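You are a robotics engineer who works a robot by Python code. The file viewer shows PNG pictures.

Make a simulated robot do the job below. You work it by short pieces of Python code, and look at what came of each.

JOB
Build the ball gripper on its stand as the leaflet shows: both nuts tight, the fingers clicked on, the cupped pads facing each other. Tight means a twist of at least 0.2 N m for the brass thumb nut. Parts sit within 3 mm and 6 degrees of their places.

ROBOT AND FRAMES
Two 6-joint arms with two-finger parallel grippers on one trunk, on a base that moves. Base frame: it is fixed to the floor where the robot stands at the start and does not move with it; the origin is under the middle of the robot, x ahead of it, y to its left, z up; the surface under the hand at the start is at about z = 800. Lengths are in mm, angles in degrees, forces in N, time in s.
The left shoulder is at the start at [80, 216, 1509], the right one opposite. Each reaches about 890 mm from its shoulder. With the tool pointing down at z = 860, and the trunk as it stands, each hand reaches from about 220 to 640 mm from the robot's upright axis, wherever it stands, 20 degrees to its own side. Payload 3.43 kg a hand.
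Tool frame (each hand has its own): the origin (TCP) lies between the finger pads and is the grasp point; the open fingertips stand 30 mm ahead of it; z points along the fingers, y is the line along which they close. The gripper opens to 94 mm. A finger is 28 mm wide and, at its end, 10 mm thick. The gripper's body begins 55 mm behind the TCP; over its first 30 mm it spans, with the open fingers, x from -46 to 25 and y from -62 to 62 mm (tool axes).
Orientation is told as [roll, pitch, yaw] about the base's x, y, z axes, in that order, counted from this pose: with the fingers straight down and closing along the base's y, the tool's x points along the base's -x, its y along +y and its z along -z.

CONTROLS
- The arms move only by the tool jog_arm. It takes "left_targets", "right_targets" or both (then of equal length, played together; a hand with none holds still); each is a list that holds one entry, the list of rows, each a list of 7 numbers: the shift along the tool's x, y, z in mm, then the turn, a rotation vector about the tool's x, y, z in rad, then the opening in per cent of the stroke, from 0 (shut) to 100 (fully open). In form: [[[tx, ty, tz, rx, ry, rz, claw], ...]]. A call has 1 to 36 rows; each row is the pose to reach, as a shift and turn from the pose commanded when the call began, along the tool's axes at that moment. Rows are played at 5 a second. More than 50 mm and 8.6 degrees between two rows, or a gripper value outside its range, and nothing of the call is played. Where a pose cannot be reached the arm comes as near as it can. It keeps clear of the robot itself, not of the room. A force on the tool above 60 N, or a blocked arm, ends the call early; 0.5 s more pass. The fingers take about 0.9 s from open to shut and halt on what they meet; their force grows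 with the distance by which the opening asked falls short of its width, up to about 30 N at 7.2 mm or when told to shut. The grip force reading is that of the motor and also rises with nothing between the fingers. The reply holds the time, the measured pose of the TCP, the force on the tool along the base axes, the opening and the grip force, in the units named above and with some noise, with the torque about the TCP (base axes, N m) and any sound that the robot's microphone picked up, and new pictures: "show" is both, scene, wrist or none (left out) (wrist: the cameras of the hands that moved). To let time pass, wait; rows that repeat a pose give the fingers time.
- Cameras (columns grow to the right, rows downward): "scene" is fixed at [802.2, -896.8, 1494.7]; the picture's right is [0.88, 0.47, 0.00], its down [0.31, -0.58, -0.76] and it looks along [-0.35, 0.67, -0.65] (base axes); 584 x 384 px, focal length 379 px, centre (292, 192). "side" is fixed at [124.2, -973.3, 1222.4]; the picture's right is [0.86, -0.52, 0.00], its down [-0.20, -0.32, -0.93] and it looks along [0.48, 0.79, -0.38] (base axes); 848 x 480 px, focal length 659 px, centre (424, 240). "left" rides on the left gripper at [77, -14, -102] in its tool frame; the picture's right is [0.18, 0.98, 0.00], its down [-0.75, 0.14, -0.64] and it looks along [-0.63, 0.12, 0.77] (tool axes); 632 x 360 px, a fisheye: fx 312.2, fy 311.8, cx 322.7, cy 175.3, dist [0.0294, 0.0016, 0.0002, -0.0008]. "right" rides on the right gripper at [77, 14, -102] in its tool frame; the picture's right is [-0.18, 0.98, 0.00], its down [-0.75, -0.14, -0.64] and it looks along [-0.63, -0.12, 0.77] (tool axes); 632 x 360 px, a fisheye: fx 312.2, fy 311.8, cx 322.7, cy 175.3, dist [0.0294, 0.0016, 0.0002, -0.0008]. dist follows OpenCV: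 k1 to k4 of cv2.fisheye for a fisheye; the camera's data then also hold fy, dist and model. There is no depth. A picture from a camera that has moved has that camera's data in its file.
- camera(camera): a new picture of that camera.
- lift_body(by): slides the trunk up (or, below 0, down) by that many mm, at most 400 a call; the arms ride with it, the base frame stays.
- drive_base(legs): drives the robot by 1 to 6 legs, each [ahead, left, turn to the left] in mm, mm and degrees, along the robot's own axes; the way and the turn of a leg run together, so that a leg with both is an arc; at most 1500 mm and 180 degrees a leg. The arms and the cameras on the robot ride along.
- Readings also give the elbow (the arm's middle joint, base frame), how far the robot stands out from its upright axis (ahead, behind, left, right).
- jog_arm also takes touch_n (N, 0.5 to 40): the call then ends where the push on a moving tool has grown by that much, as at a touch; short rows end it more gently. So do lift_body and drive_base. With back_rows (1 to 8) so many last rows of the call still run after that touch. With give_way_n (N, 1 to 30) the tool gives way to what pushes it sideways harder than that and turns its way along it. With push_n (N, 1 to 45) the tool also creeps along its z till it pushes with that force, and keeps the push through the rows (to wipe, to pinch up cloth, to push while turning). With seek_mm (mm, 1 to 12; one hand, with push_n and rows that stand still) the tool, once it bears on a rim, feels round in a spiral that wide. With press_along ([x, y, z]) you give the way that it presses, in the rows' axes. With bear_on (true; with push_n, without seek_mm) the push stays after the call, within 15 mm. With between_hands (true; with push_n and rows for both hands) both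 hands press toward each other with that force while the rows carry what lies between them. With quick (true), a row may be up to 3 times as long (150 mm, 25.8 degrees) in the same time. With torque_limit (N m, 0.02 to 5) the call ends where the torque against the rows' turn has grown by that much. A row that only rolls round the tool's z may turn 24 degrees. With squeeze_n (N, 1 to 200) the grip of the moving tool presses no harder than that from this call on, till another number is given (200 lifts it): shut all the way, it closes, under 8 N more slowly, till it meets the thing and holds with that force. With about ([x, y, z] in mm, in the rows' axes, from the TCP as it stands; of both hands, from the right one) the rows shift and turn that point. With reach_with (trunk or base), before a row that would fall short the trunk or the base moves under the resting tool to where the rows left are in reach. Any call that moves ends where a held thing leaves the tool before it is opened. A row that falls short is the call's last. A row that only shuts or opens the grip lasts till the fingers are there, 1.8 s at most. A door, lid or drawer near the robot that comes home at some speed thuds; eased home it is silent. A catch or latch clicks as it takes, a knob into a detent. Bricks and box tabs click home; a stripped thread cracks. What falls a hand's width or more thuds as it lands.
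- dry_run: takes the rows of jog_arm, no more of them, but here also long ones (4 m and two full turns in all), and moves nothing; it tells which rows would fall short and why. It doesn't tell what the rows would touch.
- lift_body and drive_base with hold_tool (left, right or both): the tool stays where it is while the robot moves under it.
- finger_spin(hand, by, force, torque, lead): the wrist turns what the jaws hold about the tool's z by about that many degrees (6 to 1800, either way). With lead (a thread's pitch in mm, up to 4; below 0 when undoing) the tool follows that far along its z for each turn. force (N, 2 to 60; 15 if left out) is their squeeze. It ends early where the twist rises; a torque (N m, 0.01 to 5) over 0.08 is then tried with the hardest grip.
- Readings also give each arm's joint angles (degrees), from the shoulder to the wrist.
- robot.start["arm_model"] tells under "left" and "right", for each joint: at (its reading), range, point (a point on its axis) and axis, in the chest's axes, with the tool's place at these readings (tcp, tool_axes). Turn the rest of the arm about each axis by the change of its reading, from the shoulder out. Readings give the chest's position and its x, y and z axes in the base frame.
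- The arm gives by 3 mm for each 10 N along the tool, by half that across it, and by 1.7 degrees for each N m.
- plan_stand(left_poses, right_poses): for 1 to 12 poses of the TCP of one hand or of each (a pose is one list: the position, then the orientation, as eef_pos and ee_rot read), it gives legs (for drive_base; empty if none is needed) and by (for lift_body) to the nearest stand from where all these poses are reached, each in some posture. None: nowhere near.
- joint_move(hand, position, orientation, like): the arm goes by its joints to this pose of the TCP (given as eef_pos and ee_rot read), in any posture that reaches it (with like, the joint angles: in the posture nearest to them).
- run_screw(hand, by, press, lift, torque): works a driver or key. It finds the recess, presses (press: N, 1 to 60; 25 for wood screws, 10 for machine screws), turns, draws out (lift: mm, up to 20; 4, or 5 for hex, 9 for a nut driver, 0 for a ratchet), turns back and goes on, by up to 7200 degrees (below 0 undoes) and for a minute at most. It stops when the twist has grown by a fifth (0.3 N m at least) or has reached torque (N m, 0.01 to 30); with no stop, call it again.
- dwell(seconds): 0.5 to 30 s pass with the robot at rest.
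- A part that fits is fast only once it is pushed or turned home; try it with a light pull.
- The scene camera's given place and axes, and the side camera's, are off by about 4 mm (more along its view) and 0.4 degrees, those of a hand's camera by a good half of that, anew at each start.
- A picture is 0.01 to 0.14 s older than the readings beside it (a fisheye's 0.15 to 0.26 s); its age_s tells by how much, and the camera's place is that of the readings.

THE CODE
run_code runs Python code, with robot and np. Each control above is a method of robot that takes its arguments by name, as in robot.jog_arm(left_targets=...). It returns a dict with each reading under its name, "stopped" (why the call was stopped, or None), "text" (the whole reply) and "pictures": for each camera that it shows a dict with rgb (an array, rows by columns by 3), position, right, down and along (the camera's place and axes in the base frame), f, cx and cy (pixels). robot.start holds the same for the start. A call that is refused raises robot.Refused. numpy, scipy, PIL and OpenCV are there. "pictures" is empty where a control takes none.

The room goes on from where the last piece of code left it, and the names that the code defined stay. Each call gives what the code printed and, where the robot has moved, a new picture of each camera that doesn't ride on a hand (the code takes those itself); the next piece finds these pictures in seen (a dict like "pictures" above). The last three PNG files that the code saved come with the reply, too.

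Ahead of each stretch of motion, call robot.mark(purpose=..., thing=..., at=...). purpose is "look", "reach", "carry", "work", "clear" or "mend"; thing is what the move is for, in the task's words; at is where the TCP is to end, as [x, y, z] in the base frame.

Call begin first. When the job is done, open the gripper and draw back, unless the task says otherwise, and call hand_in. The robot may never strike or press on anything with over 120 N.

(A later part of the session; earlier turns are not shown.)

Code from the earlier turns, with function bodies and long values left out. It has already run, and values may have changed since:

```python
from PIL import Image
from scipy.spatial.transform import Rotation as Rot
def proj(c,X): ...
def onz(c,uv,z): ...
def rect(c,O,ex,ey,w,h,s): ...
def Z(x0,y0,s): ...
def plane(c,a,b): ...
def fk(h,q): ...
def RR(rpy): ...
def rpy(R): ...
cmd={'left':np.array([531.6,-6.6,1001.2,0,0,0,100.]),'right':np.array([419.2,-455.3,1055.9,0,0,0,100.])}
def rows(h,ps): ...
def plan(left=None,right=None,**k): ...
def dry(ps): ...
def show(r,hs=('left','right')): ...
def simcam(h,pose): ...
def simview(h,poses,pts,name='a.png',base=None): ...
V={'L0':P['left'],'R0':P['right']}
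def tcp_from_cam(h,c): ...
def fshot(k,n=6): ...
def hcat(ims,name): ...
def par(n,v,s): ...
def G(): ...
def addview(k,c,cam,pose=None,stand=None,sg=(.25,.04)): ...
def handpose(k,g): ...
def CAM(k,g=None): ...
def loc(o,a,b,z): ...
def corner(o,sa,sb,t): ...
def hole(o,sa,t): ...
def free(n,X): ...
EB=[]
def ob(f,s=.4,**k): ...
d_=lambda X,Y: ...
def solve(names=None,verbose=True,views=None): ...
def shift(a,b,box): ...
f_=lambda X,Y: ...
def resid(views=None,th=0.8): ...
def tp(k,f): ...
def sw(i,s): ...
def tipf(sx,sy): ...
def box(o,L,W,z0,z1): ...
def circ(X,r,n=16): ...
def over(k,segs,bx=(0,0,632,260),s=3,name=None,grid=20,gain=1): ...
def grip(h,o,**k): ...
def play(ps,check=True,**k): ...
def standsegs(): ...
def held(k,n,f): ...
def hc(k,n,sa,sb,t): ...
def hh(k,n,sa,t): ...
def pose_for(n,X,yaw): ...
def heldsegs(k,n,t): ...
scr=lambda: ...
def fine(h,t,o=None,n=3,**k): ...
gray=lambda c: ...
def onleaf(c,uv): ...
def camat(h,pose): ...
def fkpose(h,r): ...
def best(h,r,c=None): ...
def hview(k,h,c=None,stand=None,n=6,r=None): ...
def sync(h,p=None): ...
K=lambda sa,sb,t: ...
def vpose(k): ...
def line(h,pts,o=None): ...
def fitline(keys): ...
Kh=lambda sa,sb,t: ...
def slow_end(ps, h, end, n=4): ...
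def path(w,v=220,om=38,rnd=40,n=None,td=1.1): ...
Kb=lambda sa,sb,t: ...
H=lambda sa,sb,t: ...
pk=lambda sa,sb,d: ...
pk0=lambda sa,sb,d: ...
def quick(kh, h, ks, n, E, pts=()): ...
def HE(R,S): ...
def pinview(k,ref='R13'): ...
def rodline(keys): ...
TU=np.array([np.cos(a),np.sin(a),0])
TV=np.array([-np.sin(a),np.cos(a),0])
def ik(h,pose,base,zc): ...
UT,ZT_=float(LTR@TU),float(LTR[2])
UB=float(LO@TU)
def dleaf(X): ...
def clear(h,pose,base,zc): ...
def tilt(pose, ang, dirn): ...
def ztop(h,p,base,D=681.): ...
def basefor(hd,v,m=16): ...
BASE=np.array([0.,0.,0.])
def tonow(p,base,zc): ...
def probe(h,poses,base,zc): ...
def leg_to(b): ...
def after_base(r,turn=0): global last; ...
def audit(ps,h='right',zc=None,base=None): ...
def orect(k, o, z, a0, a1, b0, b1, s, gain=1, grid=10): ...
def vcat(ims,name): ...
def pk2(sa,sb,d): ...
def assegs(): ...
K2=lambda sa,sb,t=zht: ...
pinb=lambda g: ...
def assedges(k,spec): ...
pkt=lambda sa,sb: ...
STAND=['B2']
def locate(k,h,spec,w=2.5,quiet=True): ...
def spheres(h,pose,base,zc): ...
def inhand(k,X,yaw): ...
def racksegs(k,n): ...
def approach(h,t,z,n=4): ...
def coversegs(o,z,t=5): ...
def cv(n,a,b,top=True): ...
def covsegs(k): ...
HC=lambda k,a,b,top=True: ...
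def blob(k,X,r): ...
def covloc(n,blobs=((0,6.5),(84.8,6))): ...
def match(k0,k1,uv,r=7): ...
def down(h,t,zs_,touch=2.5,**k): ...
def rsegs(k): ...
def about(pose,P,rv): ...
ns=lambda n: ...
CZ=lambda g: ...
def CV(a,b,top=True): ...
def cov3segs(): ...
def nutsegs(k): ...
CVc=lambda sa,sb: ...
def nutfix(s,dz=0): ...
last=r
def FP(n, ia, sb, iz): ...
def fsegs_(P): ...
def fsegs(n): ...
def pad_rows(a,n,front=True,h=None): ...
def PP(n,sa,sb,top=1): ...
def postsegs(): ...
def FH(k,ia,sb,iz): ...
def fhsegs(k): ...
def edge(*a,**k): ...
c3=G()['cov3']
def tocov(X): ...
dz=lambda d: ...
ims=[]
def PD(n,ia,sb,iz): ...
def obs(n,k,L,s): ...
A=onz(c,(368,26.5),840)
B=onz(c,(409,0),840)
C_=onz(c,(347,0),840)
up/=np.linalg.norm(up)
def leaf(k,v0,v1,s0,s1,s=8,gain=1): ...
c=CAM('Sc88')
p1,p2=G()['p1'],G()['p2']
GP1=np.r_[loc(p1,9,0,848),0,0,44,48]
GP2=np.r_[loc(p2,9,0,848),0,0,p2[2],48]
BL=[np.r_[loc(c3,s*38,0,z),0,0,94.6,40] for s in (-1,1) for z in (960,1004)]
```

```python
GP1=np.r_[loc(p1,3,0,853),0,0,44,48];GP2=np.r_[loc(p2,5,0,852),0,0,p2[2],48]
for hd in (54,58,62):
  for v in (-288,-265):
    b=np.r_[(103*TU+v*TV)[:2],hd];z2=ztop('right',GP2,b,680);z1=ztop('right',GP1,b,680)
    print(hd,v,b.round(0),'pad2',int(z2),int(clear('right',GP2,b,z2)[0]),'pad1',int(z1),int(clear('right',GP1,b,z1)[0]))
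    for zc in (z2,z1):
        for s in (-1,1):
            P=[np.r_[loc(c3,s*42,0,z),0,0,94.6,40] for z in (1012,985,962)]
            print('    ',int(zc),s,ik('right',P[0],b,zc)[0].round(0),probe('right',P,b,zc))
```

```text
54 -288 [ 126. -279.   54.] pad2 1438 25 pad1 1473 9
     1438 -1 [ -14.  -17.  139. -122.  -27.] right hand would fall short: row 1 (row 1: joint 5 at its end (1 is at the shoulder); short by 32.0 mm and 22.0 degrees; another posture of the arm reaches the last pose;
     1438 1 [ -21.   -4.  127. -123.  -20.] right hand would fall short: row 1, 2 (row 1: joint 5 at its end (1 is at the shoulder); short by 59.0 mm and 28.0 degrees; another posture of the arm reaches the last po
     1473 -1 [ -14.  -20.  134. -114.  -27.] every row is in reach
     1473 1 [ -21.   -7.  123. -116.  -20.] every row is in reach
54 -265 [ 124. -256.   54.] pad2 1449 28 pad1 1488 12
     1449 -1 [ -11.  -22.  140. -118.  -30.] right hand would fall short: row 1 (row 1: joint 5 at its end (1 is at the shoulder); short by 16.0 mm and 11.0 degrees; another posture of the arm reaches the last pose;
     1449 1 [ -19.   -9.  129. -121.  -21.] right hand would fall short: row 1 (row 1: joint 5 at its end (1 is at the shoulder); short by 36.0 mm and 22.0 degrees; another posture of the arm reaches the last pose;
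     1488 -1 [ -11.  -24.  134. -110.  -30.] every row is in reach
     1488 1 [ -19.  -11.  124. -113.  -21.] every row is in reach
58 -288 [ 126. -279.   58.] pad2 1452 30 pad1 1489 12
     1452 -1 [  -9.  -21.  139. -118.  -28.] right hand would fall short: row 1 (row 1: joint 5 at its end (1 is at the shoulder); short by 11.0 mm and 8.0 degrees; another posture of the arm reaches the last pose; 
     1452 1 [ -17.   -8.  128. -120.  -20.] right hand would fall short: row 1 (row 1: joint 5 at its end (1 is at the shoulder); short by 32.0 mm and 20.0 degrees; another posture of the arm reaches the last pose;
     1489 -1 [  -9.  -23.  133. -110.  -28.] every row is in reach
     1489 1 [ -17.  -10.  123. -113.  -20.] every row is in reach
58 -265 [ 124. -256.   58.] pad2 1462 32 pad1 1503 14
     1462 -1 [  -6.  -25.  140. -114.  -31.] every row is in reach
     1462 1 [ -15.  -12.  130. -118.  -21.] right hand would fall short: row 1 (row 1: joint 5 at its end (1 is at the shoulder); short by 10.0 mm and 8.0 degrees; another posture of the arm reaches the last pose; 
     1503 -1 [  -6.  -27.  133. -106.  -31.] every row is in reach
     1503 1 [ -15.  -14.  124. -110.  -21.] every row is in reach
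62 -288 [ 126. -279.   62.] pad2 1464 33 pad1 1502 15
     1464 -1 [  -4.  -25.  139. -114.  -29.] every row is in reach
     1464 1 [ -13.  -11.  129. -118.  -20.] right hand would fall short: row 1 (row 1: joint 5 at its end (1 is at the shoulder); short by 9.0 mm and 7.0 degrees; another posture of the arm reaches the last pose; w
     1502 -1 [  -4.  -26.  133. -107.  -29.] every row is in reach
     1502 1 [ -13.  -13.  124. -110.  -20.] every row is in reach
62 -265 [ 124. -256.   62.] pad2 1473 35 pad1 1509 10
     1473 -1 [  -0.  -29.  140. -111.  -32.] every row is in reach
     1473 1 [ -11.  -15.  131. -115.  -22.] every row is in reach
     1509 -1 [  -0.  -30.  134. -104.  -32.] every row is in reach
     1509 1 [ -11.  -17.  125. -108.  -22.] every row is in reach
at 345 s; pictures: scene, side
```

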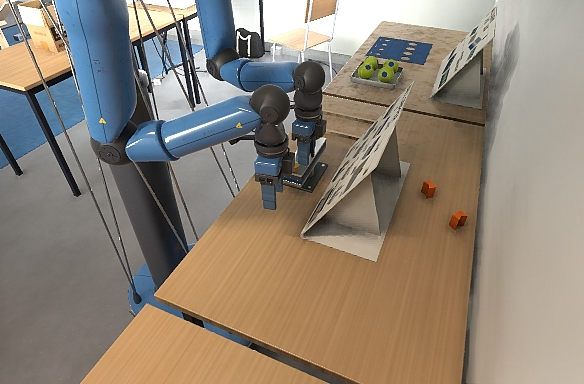

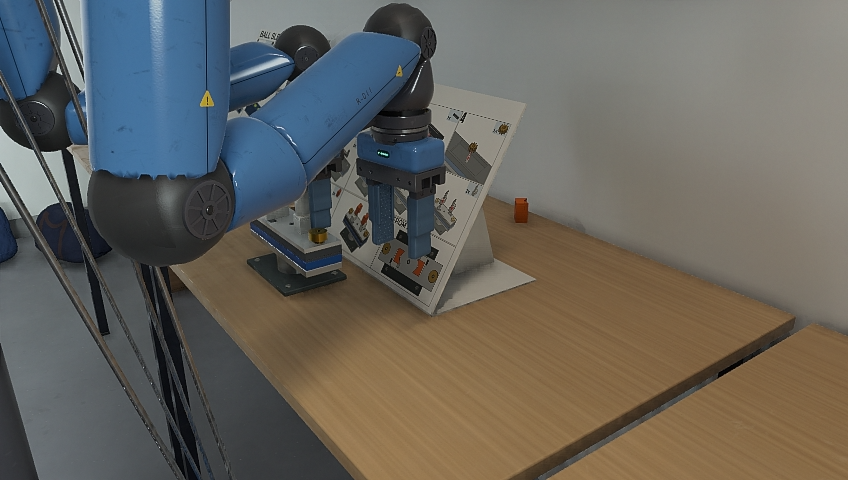

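```python
B3=np.r_[(103*TU-286*TV)[:2],61.5];z2=ztop('right',GP2,B3,680);print(B3,z2,leg_to(B3))
def after(p,b=B3,zc=z2):
    p=np.array(p,float);q=p.copy();q[:3]=Rot.from_euler('z',b[2]-BASE[2],degrees=True).apply(p[:3]-[BASE[0],BASE[1],0])+[b[0],b[1],zc-last['chest position'][2]];q[5]+=b[2]-BASE[2];return q
XB=np.array([loc(c3,s*40,0,z) for s in (-1,1) for z in (949,904)])
for P in ([385,-145,955,0,0,30],[395,-175,955,0,0,35],[380,-150,955,0,0,45],[385,-145,955,0,0,15]):
    Q=after(P);addview('_',V['L87'],'left',Q);print(P,Q.round(0),proj(CAM('_'),XB).round(0).tolist(),dry({'left':np.array([np.r_[P,33]])}))
print(after(cmd['right'][:6]))
# has the easel moved since the start?
a=V['S0']['rgb'].astype(float).mean(2);b=V['Sd88']['rgb'].astype(float).mean(2)
print(match('S0','Sd88',(520,108),9),match('S0','Sd88',(432,308),9),match('C0','Sc88',(411,88),7))
```

```text
[ 125.61 -276.82   61.5 ] 1464.4075551232747 [14.371967635566486, -6.118863967897049, 43.47635754099579]
[385, -145, 955, 0, 0, 30] [231.  11. 990.   0.   0.  73.] [[-29.0, -41.0], [20.0, -52.0], [14.0, 66.0], [56.0, 42.0]] every row is in reach
[395, -175, 955, 0, 0, 35] [259.  -4. 990.   0.   0.  78.] [[5.0, -70.0], [56.0, -76.0], [43.0, 53.0], [86.0, 30.0]] every row is in reach
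[380, -150, 955, 0, 0, 45] [231.   3. 990.   0.   0.  88.] [[-2.0, -132.0], [50.0, -129.0], [10.0, -4.0], [58.0, -19.0]] every row is in reach
[385, -145, 955, 0, 0, 15] [231.  11. 990.   0.   0.  58.] [[-24.0, 51.0], [18.0, 29.0], [38.0, 134.0], [72.0, 103.0]] every row is in reach
[433.45 -79.73 986.51   0.     0.    58.48]
[519.97 108.  ] [432.21 308.03] [411.09  87.94]
at 345 s; pictures: scene, side
```

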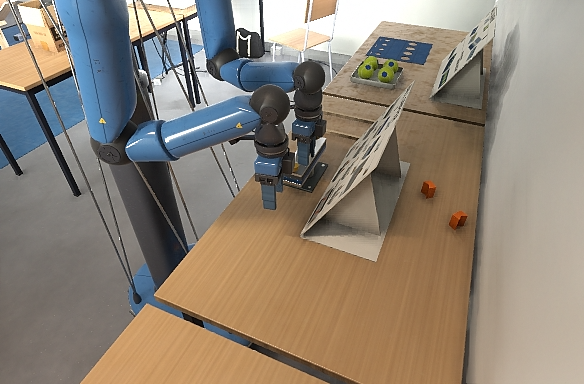

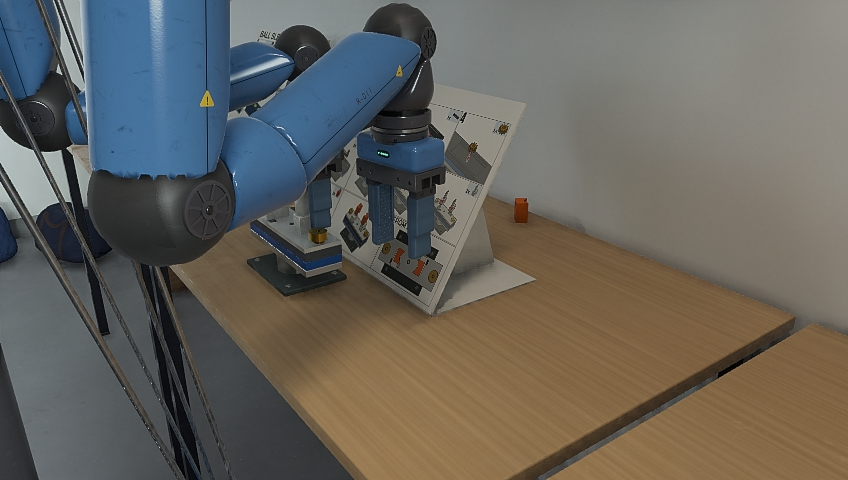

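```python
def before(q,b=B3,zc=z2): return tonow(q,b,zc)[:6]
XB=np.array([loc(c3,s*40,0,z) for s in (-1,1) for z in (975,935)])
res=[]
for x in (220,250,280,300):
  for y in (0,40,80,120):
    for yw in (-20,-10,0,10,20,30,40):
        Q=np.array([x,y,988,0,0,yw],float);addview('_',V['L87'],'left',Q);uv=proj(CAM('_'),XB)
        lim=np.where(uv[:,1]>180,np.maximum(150-(uv[:,1]-185)*.45,95),200)
        m=min((uv[:,0]-5).min(),(lim-uv[:,0]).min(),(340-uv[:,1]).min(),(uv[:,1]-10).min());res.append((int(m),x,y,yw,int(np.linalg.norm(CAM('_')['position']-XB[1])),before(Q).round(0).tolist()))
for r_ in sorted(res,reverse=True)[:12]: print(r_)
def shoulder(b,h='right'): return Rot.from_euler('z',b[2],degrees=True).apply([79.7,-215.7 if h=='right' else 215.7,0])[:2]+b[:2]
def lean(P,b,zc,lim=-111,amin=0):
    P=np.array(P,float);d=shoulder(b)-P[:2];dirn=np.degrees(np.arctan2(d[1],d[0]))
    for a in range(amin,70):
        Q=tilt(P,a,dirn);s=ik('right',Q,b,zc)
        if s is not None and s[0][3]>=lim: return Q
for P in ([480,-90,1030,0,0,30,48],[520,-90,1070,0,0,25,48],[590,-90,1125,0,0,15,48],[680,-90,1130,0,0,5,48],[790,-95,1120,0,0,-10,48],[850,-97,1010,0,0,-30,48]):
    Q=lean(P,B3,z2);print(Q.round(0),clear('right',Q,B3,z2),probe('right',[Q],B3,z2))
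```

```text
(18, 280, 120, 0, 366, [496.0, -99.0, 953.0, 0.0, 0.0, -43.0])
(16, 250, 80, 10, 352, [447.0, -108.0, 953.0, 0.0, 0.0, -33.0])
(14, 280, 40, 20, 300, [441.0, -158.0, 953.0, 0.0, 0.0, -23.0])
(12, 250, 120, 0, 385, [474.0, -79.0, 953.0, 0.0, 0.0, -43.0])
(12, 250, 40, 20, 322, [419.0, -137.0, 953.0, 0.0, 0.0, -23.0])
(11, 280, 80, 10, 331, [469.0, -129.0, 953.0, 0.0, 0.0, -33.0])
(10, 300, 40, 20, 286, [456.0, -171.0, 953.0, 0.0, 0.0, -23.0])
(9, 300, 120, 0, 354, [511.0, -113.0, 953.0, 0.0, 0.0, -43.0])
(6, 220, 40, 20, 345, [397.0, -116.0, 953.0, 0.0, 0.0, -23.0])
(4, 300, 80, 10, 318, [483.0, -142.0, 953.0, 0.0, 0.0, -33.0])
(4, 300, 0, 40, 249, [428.0, -200.0, 953.0, 0.0, 0.0, -3.0])
(4, 300, 0, 30, 259, [428.0, -200.0, 953.0, 0.0, 0.0, -13.0])
[ 480.  -90. 1030.    5.   -8.   30.   48.] (102.18662871667375, array([   1.49,  -17.34,  136.98, -110.63,   30.32])) every row is in reach
[ 520.  -90. 1070.    8.  -15.   24.   48.] (86.66498909119211, array([   8.71,  -15.39,  142.21, -109.82,   28.86])) every row is in reach
[ 590.  -90. 1125.   13.  -24.   12.   48.] (53.71821804126381, array([  18.65,   -7.97,  144.99, -110.02,   30.67])) every row is in reach
[ 680.  -90. 1130.   14.  -23.    2.   48.] (35.15426694840761, array([  27.59,    3.29,  133.89, -110.18,   31.79])) every row is in reach
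[ 790.  -95. 1120.   12.  -16.  -12.   48.] (98.66693787923393, array([  35.32,   18.8 ,  111.94, -110.74,   37.89])) every row is in reach
[ 850.  -97. 1010.    0.    0.  -30.   48.] (59.14245127739419, array([  38.32,   31.92,   71.63, -103.55,   53.18])) every row is in reach
at 345 s; pictures: scene, side
```

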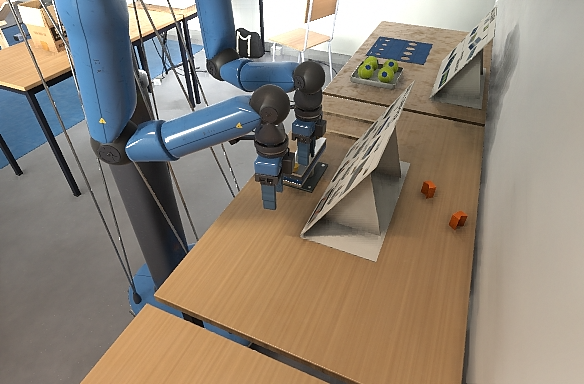

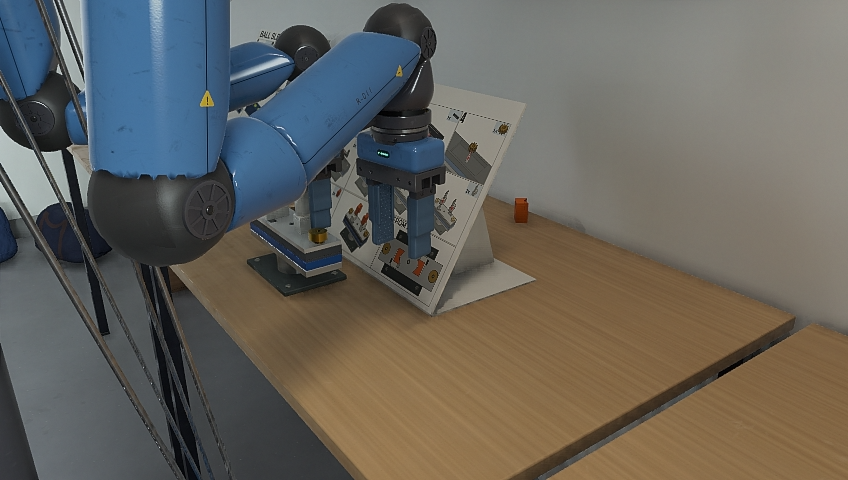

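```python
robot.mark(purpose='clear',thing='second white finger',at=[447.,-135.,1010.])
r=robot.lift_body(by=34);after_base(r)
zc=last['chest position'][2]
res=[]
for x in (260,280,300):
  for y in (20,40,60):
    for yw in (0,10,20,30):
        Q=np.array([x,y,1012,0,-8,yw],float);addview('_',V['L87'],'left',Q);uv=proj(CAM('_'),XB)
        lim=np.where(uv[:,1]>180,np.maximum(150-(uv[:,1]-185)*.45,95),200)
        m=min((uv[:,0]-5).min(),(lim-uv[:,0]).min(),(340-uv[:,1]).min(),(uv[:,1]-10).min());res.append((int(m),x,y,yw,int(np.linalg.norm(CAM('_')['position']-XB[1])),before(Q,zc=zc).round(0).tolist()))
for r_ in sorted(res,reverse=True)[:6]: print(r_,dry({'left':np.array([np.r_[r_[-1],33]])})[:60])
```

```text
t 346.2 stopped: None {}
  left [447.2, -134.9, 948.8] [0.0, -0.2, 4.5] F [0.4, -0.4, 0.0] T [0.0, -0.02, -0.01] w 31.1 g 0.0
  right [469.7, -349.7, 984.2] [0.3, -0.1, 15.3] F [-0.7, 0.9, -0.1] T [0.0, 0.02, 0.0] w 49.9 g 0.1
[ 113.   -281.     18.01] 90.10011552914658 -289.1573432953665 [110.7, -279.5, 18.2] [113.0, -281.0, 1465.5] {'left': array([ 447.14, -135.28,  949.2 ,    0.12,   -0.15,    4.5 ,   33.  ]), 'right': array([ 470.52, -349.69,  985.44,    0.29,   -0.12,   15.19,   55.  ])}
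(32, 300, 40, 20, 299, [458.0, -171.0, 1012.0, 0.0, -8.0, -23.0]) every row is in reach
(27, 300, 20, 30, 280, [444.0, -186.0, 1012.0, 0.0, -8.0, -13.0]) every row is in reach
(27, 280, 20, 30, 294, [429.0, -172.0, 1012.0, 0.0, -8.0, -13.0]) every row is in reach
(27, 260, 20, 30, 309, [415.0, -158.0, 1012.0, 0.0, -8.0, -13.0]) every row is in reach
(24, 280, 40, 20, 314, [443.0, -157.0, 1012.0, 0.0, -8.0, -23.0]) every row is in reach
(22, 260, 60, 20, 337, [442.0, -129.0, 1012.0, 0.0, -8.0, -23.0]) every row is in reach
at 346 s; pictures: scene, side
```

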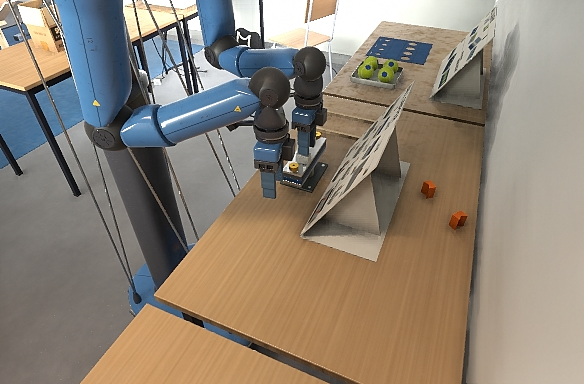

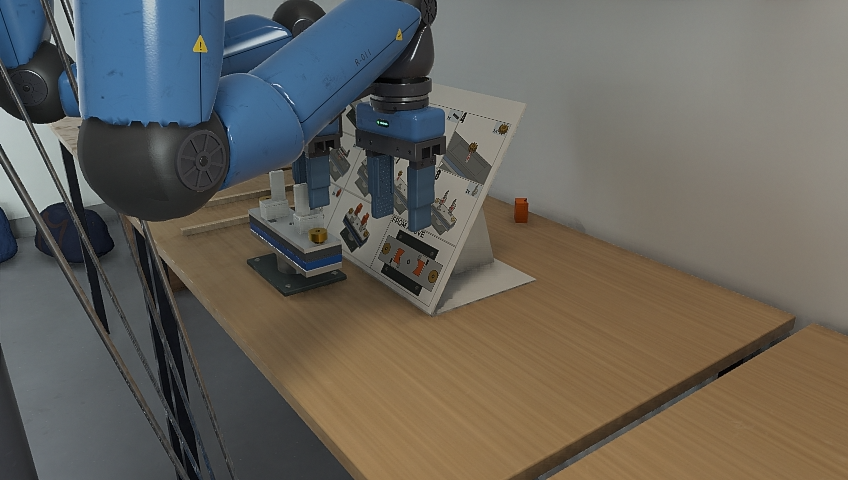

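```python
QR=lean([488,-72,1035,0,0,35,48],B3,zc);PR_=np.r_[before(QR,zc=zc),48];p=cmd['left']
ps=plan(left=[[p[0]+1,p[1],992,0,-1,4.5,36],[450,-164,1012,0,-8,-22,45]],right=[PR_],rnd=6,v=150)
print(np.c_[ps['left'],ps['right']].round(0));audit(ps)
play(ps)
leg=leg_to(B3);print(leg)
robot.mark(purpose='reach',thing='first cupped pad',at=[float(x) for x in GP2[:3]])
r=robot.drive_base(legs=[leg]);after_base(r,leg[2])
zc=last['chest position'][2]
print(ztop('right',GP2,BASE,680),ztop('right',GP1,BASE,680))
```

```text
[[ 447. -135.  952.    0.   -0.    5.   33.  471. -350.  986.    0.   -0.   15.   55.]
 [ 448. -135.  965.    0.   -0.    5.   34.  476. -353.  991.    1.   -1.   13.   54.]
 [ 448. -136.  990.    0.   -1.    4.   36.  484. -359.  999.    1.   -3.    8.   53.]
 [ 449. -143.  998.    0.   -3.   -3.   39.  492. -365. 1009.    2.   -4.    4.   52.]
 [ 449. -151. 1003.    0.   -5.  -10.   41.  501. -371. 1018.    3.   -6.   -1.   50.]
 [ 450. -157. 1007.    0.   -6.  -16.   43.  508. -376. 1026.    4.   -7.   -4.   49.]
 [ 450. -161. 1010.    0.   -7.  -20.   44.  514. -380. 1032.    4.   -8.   -7.   48.]
 [ 450. -163. 1012.    0.   -8.  -21.   45.  516. -381. 1034.    4.   -9.   -8.   48.]
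 [ 450. -164. 1012.    0.   -8.  -22.   45.  517. -382. 1035.    4.   -9.   -9.   48.]
 [ 450. -164. 1012.    0.   -8.  -22.   45.  517. -382. 1035.    4.   -9.   -9.   48.]]
10 [(123, 489, 128, -111), (121, 492, 129, -111), (117, 497, 130, -111), (112, 502, 131, -111), (108, 509, 133, -111), (105, 515, 134, -111), (103, 519, 134, -110), (102, 521, 135, -110), (102, 521, 135, -110), (102, 521, 135, -110)]
every row is in reach
t 348.4 stopped: None {"left joints allow a turn about the tool's z of": [160.0, -170.0], "right joints allow a turn about the tool's z of": [140.0, -190.0]}
  left [449.8, -162.4, 1012.6] [-0.3, -8.0, -21.7] F [-0.5, 0.5, 0.2] T [0.0, 0.03, 0.0] w 43.1 g 0.1
  right [516.6, -382.1, 1033.7] [4.7, -8.9, -8.5] F [0.3, -0.4, 0.1] T [0.0, -0.02, 0.01] w 46.4 g 0.0
[12.667034587753298, -4.964046957453401, 43.49447609985451]
t 350.9 stopped: None {}
  left [294.7, 37.9, 1011.8] [-0.2, -8.0, 21.0] F [0.5, 0.9, -0.5] T [-0.01, 0.03, -0.01] w 43.1 g 0.0
  right [490.6, -80.3, 1033.9] [4.5, -8.9, 33.5] F [-0.5, 0.5, -0.6] T [-0.02, 0.01, -0.06] w 46.4 g 0.0
[ 124.1  -278.     60.55] 101.40495785299748 -287.0572147200481 [128.7, -275.2, 60.1] [124.1, -278.0, 1464.8] {'left': array([ 292.94,   37.63, 1012.1 ,   -0.25,   -8.01,   20.89,   45.  ]), 'right': array([ 489.33,  -79.91, 1034.28,    4.48,   -8.88,   33.46,   48.  ])}
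1459.205846901225 1496.9932710959397
at 351 s; pictures: scene, side
```

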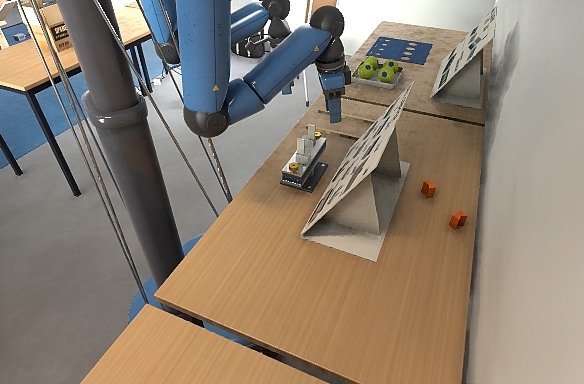

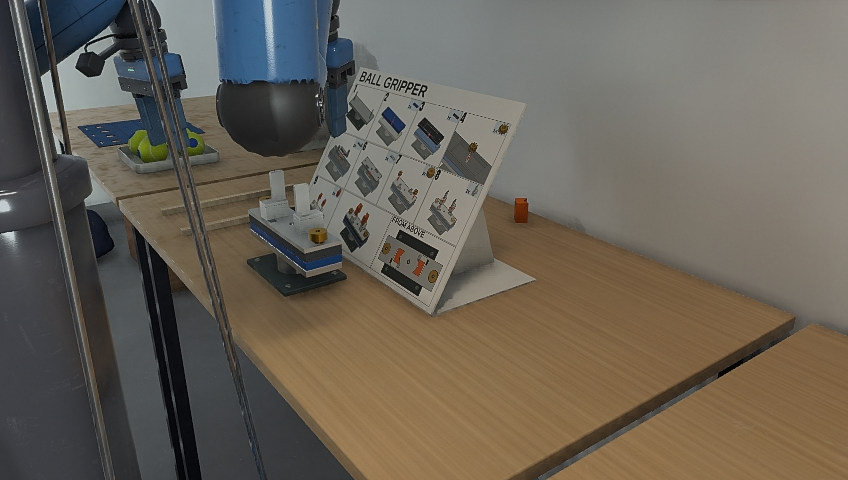

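```python
par('B3',[0,0,-.5,0],[3,3,.7,.3]);STAND[0]='B3'
hview('R89','right',stand='B3');hview('L89','left',stand='B3');addview('Sd89',fshot('side'),'side');addview('Sc89',fshot('scene'),'scene')
par('fa',[*loc(c3,40.6,-.9,0)[:2],184.7],[.7,.7,.4]);par('fb',[*loc(c3,-39.4,.7,0)[:2],4.65],[.7,.7,.4])
S=cov3segs()+fsegs('fa')+fsegs('fb')
over('R89',S,(120,0,480,140),4,'a89.png',gain=1.1)
over('L89',S,(0,110,200,270),6,'a90.png',gain=1.1)
```

```text
R89 [ 489.33  -79.91 1034.28    4.48   -8.88   33.46] cmd [ 489.33  -79.91 1034.28    4.48   -8.88   33.46   48.  ]
L89 [ 292.94   37.63 1012.1    -0.25   -8.01   20.89] cmd [ 292.94   37.63 1012.1    -0.25   -8.01   20.89   45.  ]
at 351 s; pictures: a89.png, a90.png
```

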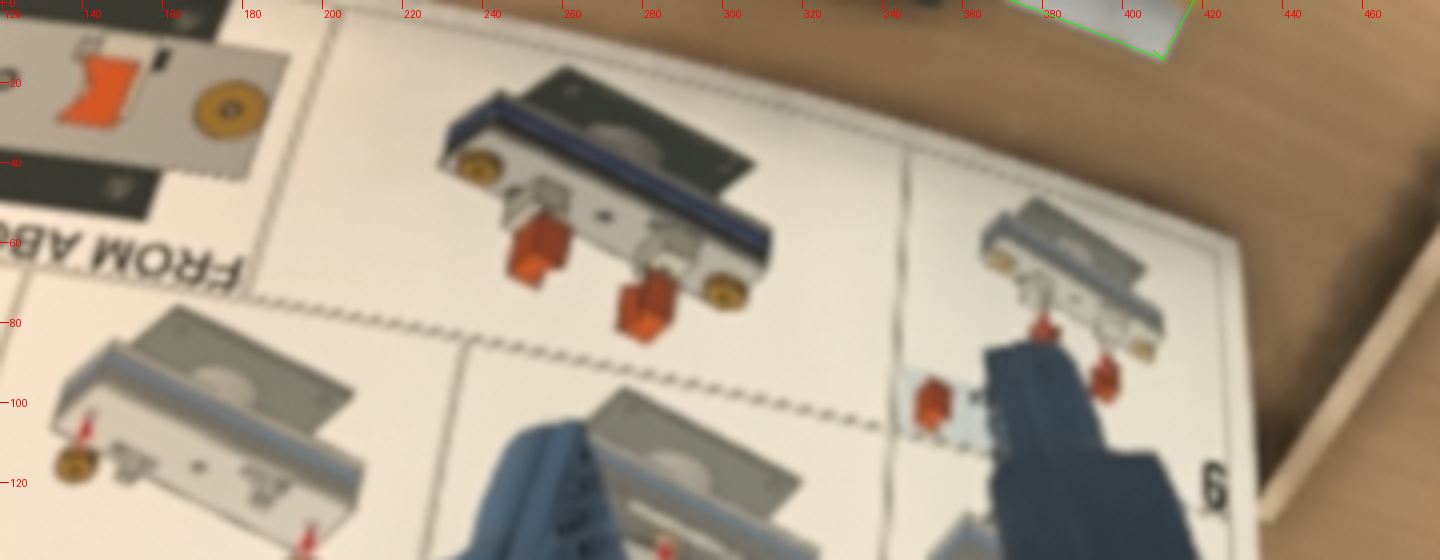

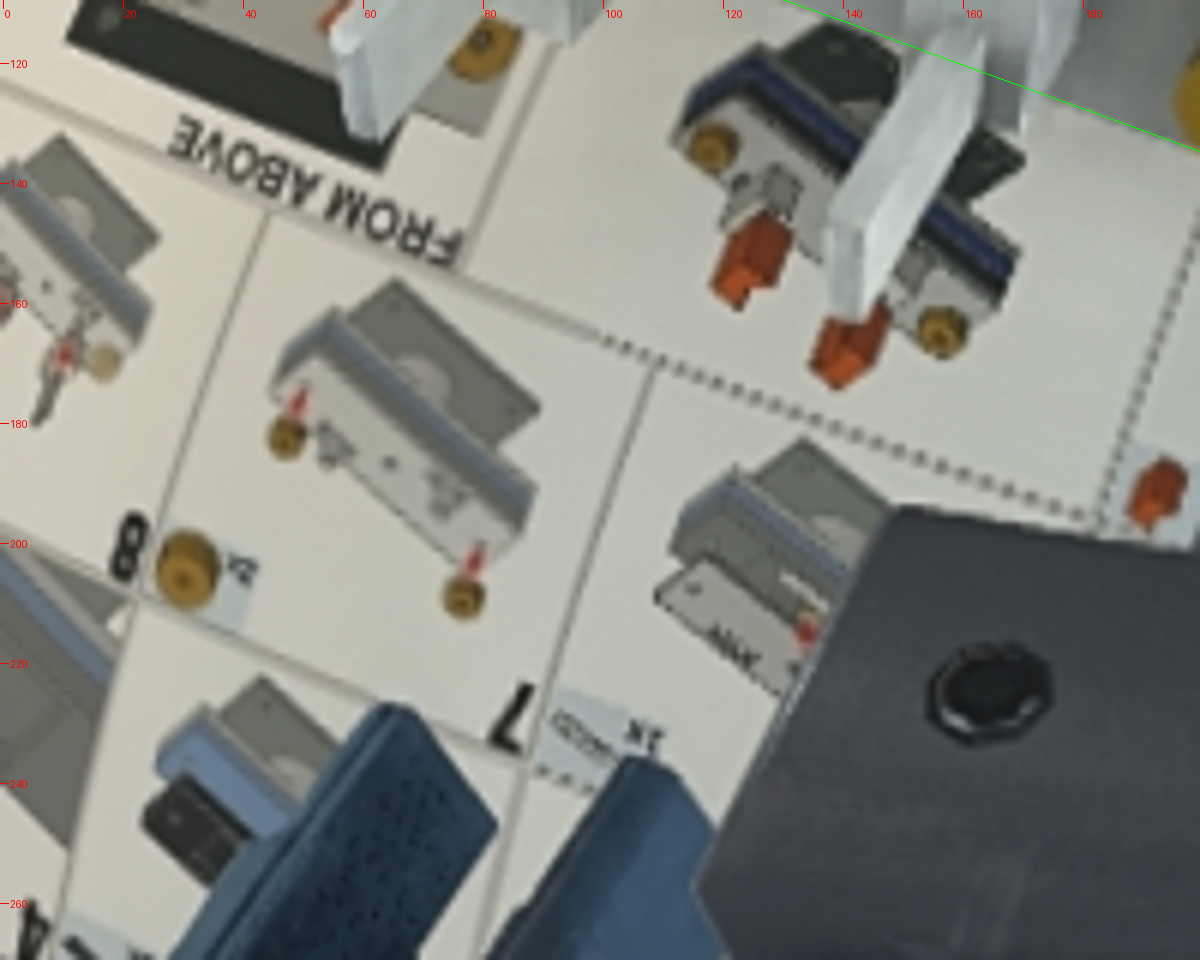

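```python
par('zf',[879.2],[.5])
def FI(n,ia,sb,iz): 
    f=FP(n,ia,sb,iz);return lambda g:f(g)+np.array([0,0,g['zf'][0]-g['zt'][0]])
def isegs(n):
    g=G();return fsegs_(lambda *k:FI(n,*k)(g))
ob(CV(97.6,-27.87),R89=(411,14.6))
for it in range(2):
    EB[:]=[e_ for e_ in EB if e_[0]!='L89']
    for f,a_,b_,t0,t1,n in [(CVc,(-1,1),(1,1),.05,.6,12),(CVc,(-1,1),(1,1),.8,.98,6),(CVc,(1,1),(1,-1),.05,.95,10),(CVc,(-1,-1),(1,-1),.4,.52,4),(CVc,(-1,-1),(1,-1),.72,.8,4),(CVc,(-1,1),(-1,-1),.03,.25,4)]: edge('L89',f(*a_),f(*b_),t0,t1,n,w=3 if it==0 else 1.5)
    solve(['B3','vL89','vR89'],verbose=['B3','vL89','vR89'],views=['L89','R89'])
S=cov3segs()+isegs('fa')+isegs('fb')
over('L89',S,(40,30,260,180),7,'a91.png',gain=1.1,grid=10)
hcat([over('Sd89',S,(245,160,345,260),9,gain=1.3,grid=10),over('Sc89',S,(275,115,335,185),12,gain=1.1,grid=10)],'a92.png')
GP2=np.r_[loc(p2,5,0,852),0,-3,p2[2],48];print(ztop('right',GP2,BASE,680))
W=[lean(P,BASE,zc) for P in ([580,-35,1125,0,0,20,48],[700,-55,1132,0,0,3,48],[800,-85,1110,0,0,-15,48],[848,-96,1000,0,0,-30,48])]+[np.r_[GP2[:2]-[3,-1],895,0,-3,p2[2],48]]
ps=plan(right=W,rnd=[45,40,50,40]);ps['right']=np.vstack([ps['right'],ps['right'][-1:]])
print(ps['right'].round(0));audit(ps)
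```

```text
L89 edge [0.5 0.4 0.4 0.3 0.3 0.4 0.3] 7
L89 edge [0.2 0.1 0.2 0.1] 4
L89 edge [-0.  -0.  -0.2 -0.2  2.7  1.  -0.9  0.8  0.1  0.1] 6
L89 edge [0.5 0.6 0.6] 3
L89 edge [-2.4  0.5  0.4  0.5] 2
L89 edge [-1.   0.6  0.3  0.5] 3
B3 [-0.11 -0.22 -0.75 -0.1 ] +- [0.47 0.35 0.47 0.19]
vL89 [-0.06  0.08 -0.03  0.    0.01  0.  ] +- [0.31 0.31 0.32 0.04 0.04 0.04]
vR89 [ 0.06 -0.08 -0.03 -0.   -0.   -0.  ] +- [0.31 0.31 0.34 0.04 0.04 0.04]
{'L89': 0.25, 'R89': 0.08}
L89 edge [ 0.   0.1  0.   0.1  0.   0.   0.   0.1  0.  -0.1  0.  -0.1] 12
L89 edge [ 0.  -0.2  0.  -0.1  0.   0.1] 6
L89 edge [ 0.   0.1 -0.1 -0.1  1.1 -0.8  0.8  0.3  0.2] 6
L89 edge [0.2 0.2 0.3] 3
L89 edge [0.2 0.1 0.3] 3
L89 edge [0.7 0.4 0.2 0.4] 4
B3 [ 0.09 -0.13 -1.06 -0.08] +- [0.42 0.35 0.44 0.14]
vL89 [ 0.01  0.06 -0.11  0.01  0.    0.  ] +- [0.31 0.31 0.32 0.04 0.04 0.04]
vR89 [-0.01 -0.06 -0.03 -0.   -0.    0.  ] +- [0.31 0.31 0.34 0.04 0.04 0.04]
{'L89': 0.12, 'R89': 0.05}
Traceback (most recent call last):
  File "code154", line 13, in <module>
    hcat([over('Sd89',S,(245,160,345,260),9,gain=1.3,grid=10),over('Sc89',S,(275,115,335,185),12,gain=1.1,grid=10)],'a92.png')
          ~~~~^^^^^^^^^^^^^^^^^^^^^^^^^^^^^^^^^^^^^^^^^^^^^^^
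  File "code17", line 13, in over
    c=CAM(k) if isinstance(k,str) else k;im=crop(np.clip(c['rgb']*float(gain),0,255).astype(np.uint8),*bx,s,None,grid);d=ImageDraw.Draw(im)
      ~~~^^^
  File "code11", line 19, in CAM
    if pose is None: M=camR(P[cam]);pos=P[cam]['position']
                            ~^^^^^
TypeError: list indices must be integers or slices, not str
at 351 s; pictures: a91.png
```

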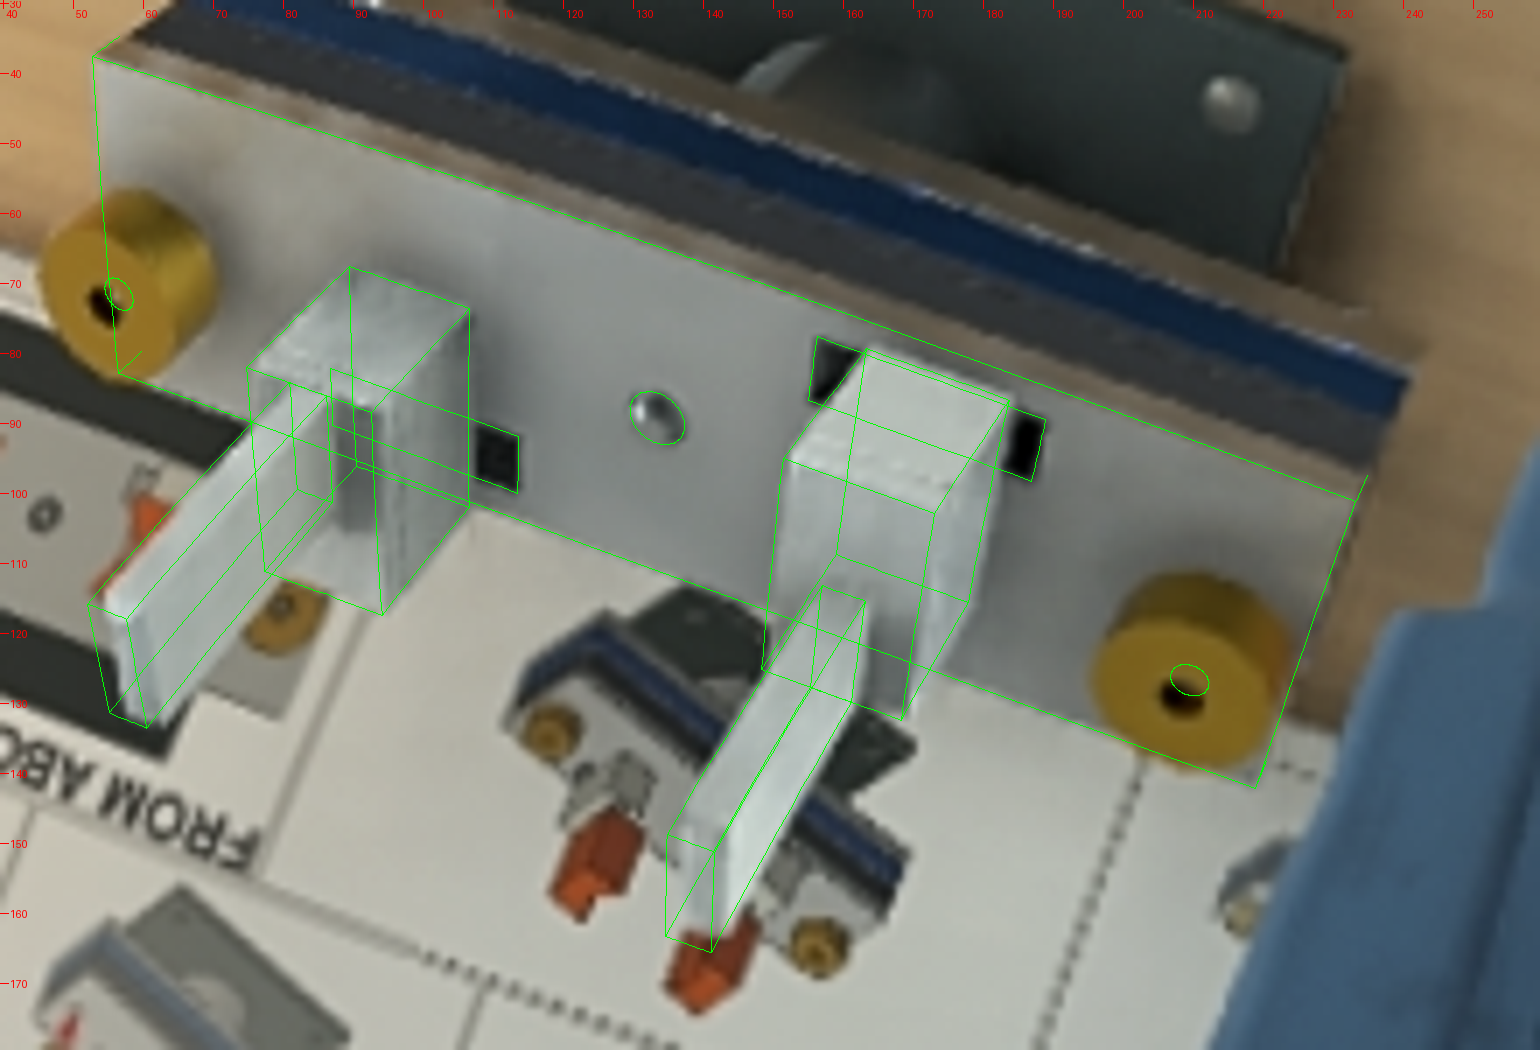

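```python
P=robot.start['pictures'];print(P.keys())
S=cov3segs()+isegs('fa')+isegs('fb')
hcat([over('Sd89',S,(245,160,345,260),9,gain=1.3,grid=10),over('Sc89',S,(275,115,335,185),12,gain=1.1,grid=10)],'a92.png')
GP2=np.r_[loc(p2,5,0,852),0,-3,p2[2],48];print(ztop('right',GP2,BASE,680))
WP=[lean(w_,BASE,zc) for w_ in ([580,-35,1125,0,0,20,48],[700,-55,1132,0,0,3,48],[800,-85,1110,0,0,-15,48],[848,-96,1000,0,0,-30,48])]+[np.r_[GP2[:2]-[3,-1],895,0,-3,p2[2],48]]
ps=plan(right=WP,rnd=[45,40,50,40]);ps['right']=np.vstack([ps['right'],ps['right'][-1:]])
print(ps['right'].round(0));audit(ps)
```

```text
dict_keys(['scene', 'right', 'left', 'side'])
1466.705107113905
[[ 492.  -79. 1037.    5.   -9.   33.   48.]
 [ 505.  -72. 1050.    6.  -11.   31.   48.]
 [ 530.  -60. 1075.    9.  -15.   26.   48.]
 [ 557.  -47. 1101.   12.  -19.   21.   48.]
 [ 592.  -40. 1121.   14.  -22.   16.   48.]
 [ 632.  -44. 1128.   15.  -22.   10.   48.]
 [ 673.  -51. 1130.   15.  -22.    4.   48.]
 [ 713.  -59. 1128.   15.  -20.   -2.   48.]
 [ 751.  -70. 1121.   13.  -17.   -8.   48.]
 [ 785.  -80. 1107.   12.  -13.  -14.   48.]
 [ 810.  -87. 1082.    9.  -10.  -19.   48.]
 [ 827.  -91. 1048.    5.   -5.  -24.   48.]
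 [ 841.  -94. 1011.    2.   -2.  -28.   48.]
 [ 849.  -96.  971.    0.   -1.  -31.   48.]
 [ 850.  -96.  935.    0.   -2.  -32.   48.]
 [ 851.  -96.  910.    0.   -3.  -33.   48.]
 [ 851.  -96.  898.    0.   -3.  -33.   48.]
 [ 851.  -96.  895.    0.   -3.  -33.   48.]
 [ 851.  -96.  895.    0.   -3.  -33.   48.]
 [ 851.  -96.  895.    0.   -3.  -33.   48.]]
20 [(93, 524, 135, -110), (87, 537, 136, -111), (77, 559, 137, -110), (65, 583, 138, -110), (45, 615, 137, -110), (27, 653, 134, -110), (32, 690, 129, -110), (55, 728, 123, -110), (81, 768, 116, -110), (97, 805, 108, -110), (81, 834, 98, -108), (68, 856, 87, -106), (58, 874, 75, -102), (47, 883, 64, -95), (35, 885, 57, -88), (27, 885, 51, -83), (24, 885, 48, -80), (23, 886, 47, -79), (23, 886, 47, -79), (23, 886, 47, -79)]
every row is in reach
at 351 s; pictures: scene, side, a92.png
```

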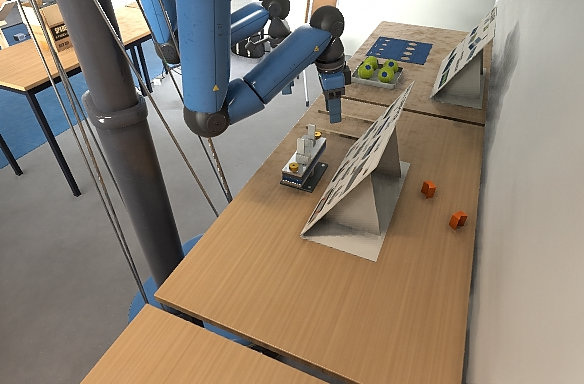

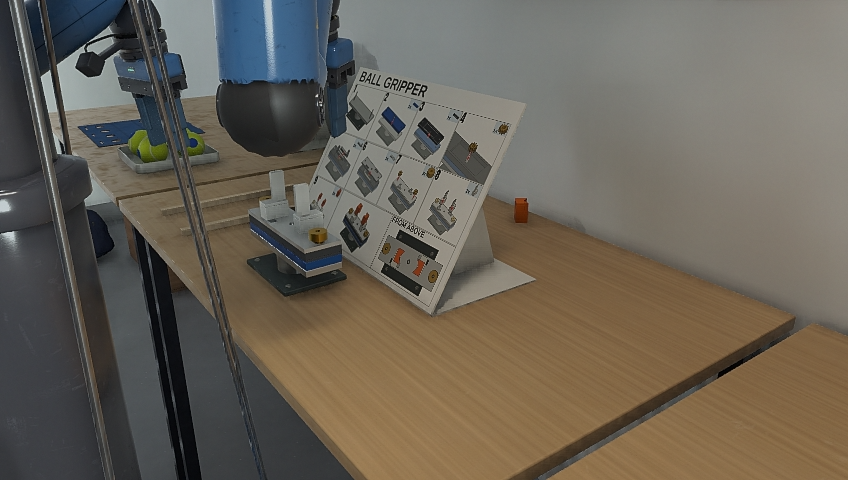

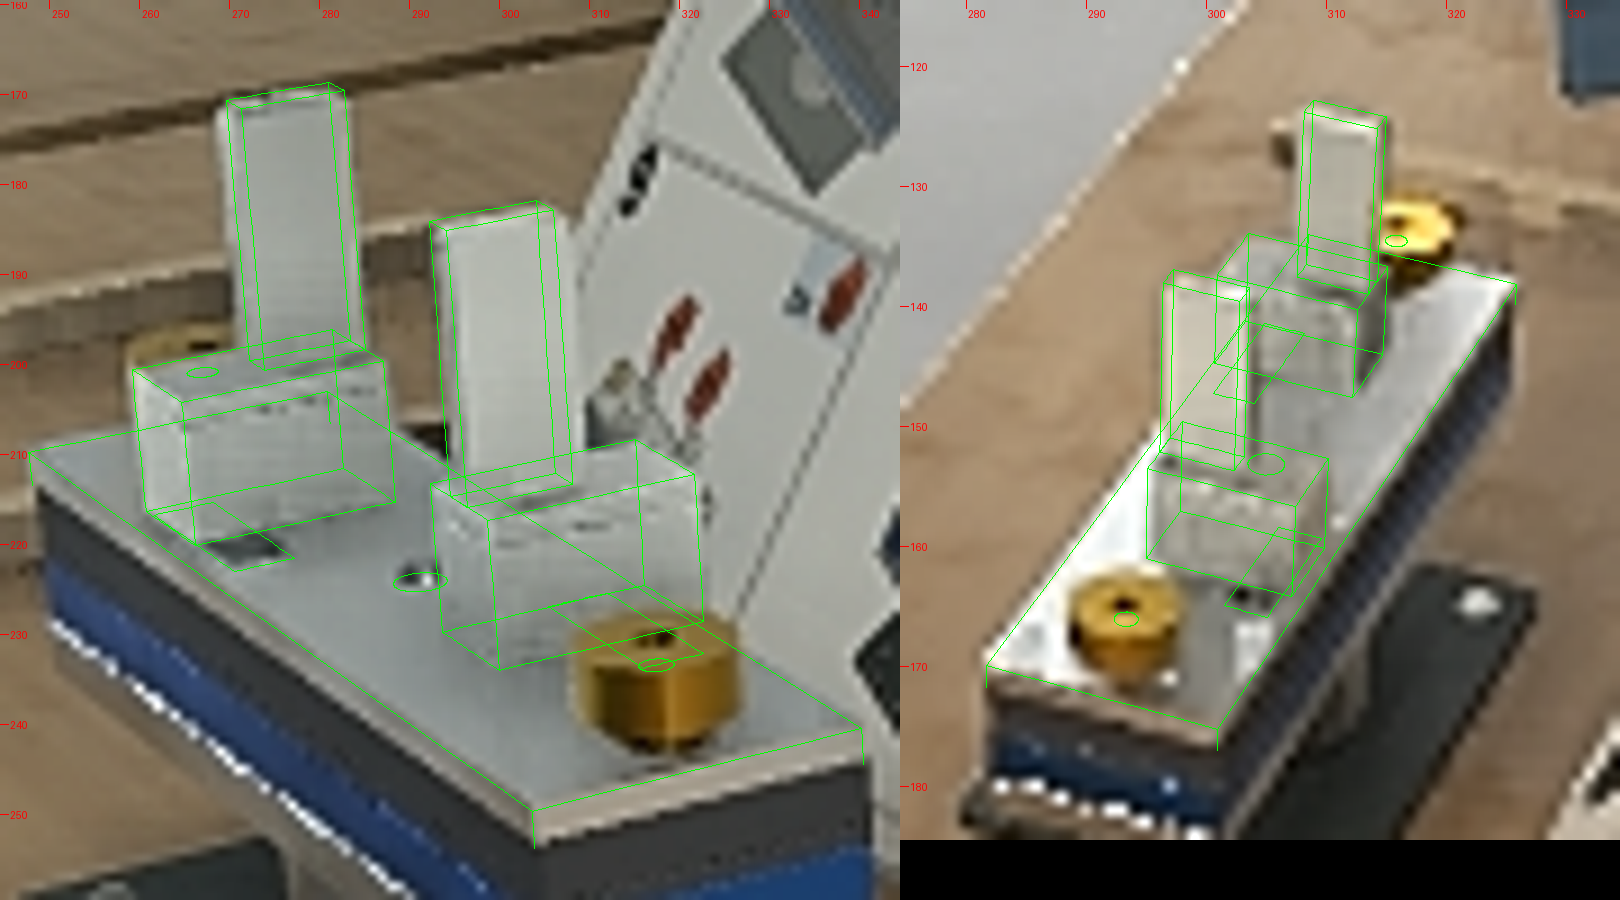

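```python
robot.mark(purpose='reach',thing='first cupped pad',at=[float(x) for x in GP2[:3]])
play(ps);print(last['chest position'])
hview('R90','right',stand='B3');addview('Sd90',fshot('side'),'side');addview('Sc90',fshot('scene'),'scene')
par('pd',[22.3,15,38],[.4,.2,.5])
def padsegs_(F):
    D,W_,H=G()['pd'];pts=[(0,-W_),(D,-W_),(14.3,0),(D,W_),(0,W_)];S=[]
    for i in range(5): S+=[(F(*pts[i],H),F(*pts[(i+1)%5],H)),(F(*pts[i],0),F(*pts[(i+1)%5],0)),(F(*pts[i],0),F(*pts[i],H))]
    return S
def padsegs(n):
    g=G();return padsegs_(lambda a,b,z:loc(g[n],a,b,g['zt'][0]+z))
hcat([over('R90',padsegs('p2')+padsegs('p1'),(230,0,480,200),4,gain=1.1),orect('R90',p2,839,-25,35,-30,30,12,1.1,5)],'a93.png')
```

```text
t 354.9 stopped: None {"right joints allow a turn about the tool's z of": [110.0, -230.0]}
  right [852.8, -95.5, 894.3] [0.0, -2.6, -33.5] F [-0.2, 0.5, 0.6] T [0.0, 0.0, 0.02] w 46.4 g 0.0
[125.9, -276.7, 1464.7]
R90 [852.88 -95.62 894.36  -0.02  -2.71 -33.58] cmd [851.44 -96.17 895.     0.    -3.   -33.48  48.  ]
at 355 s; pictures: scene, side, a93.png
```

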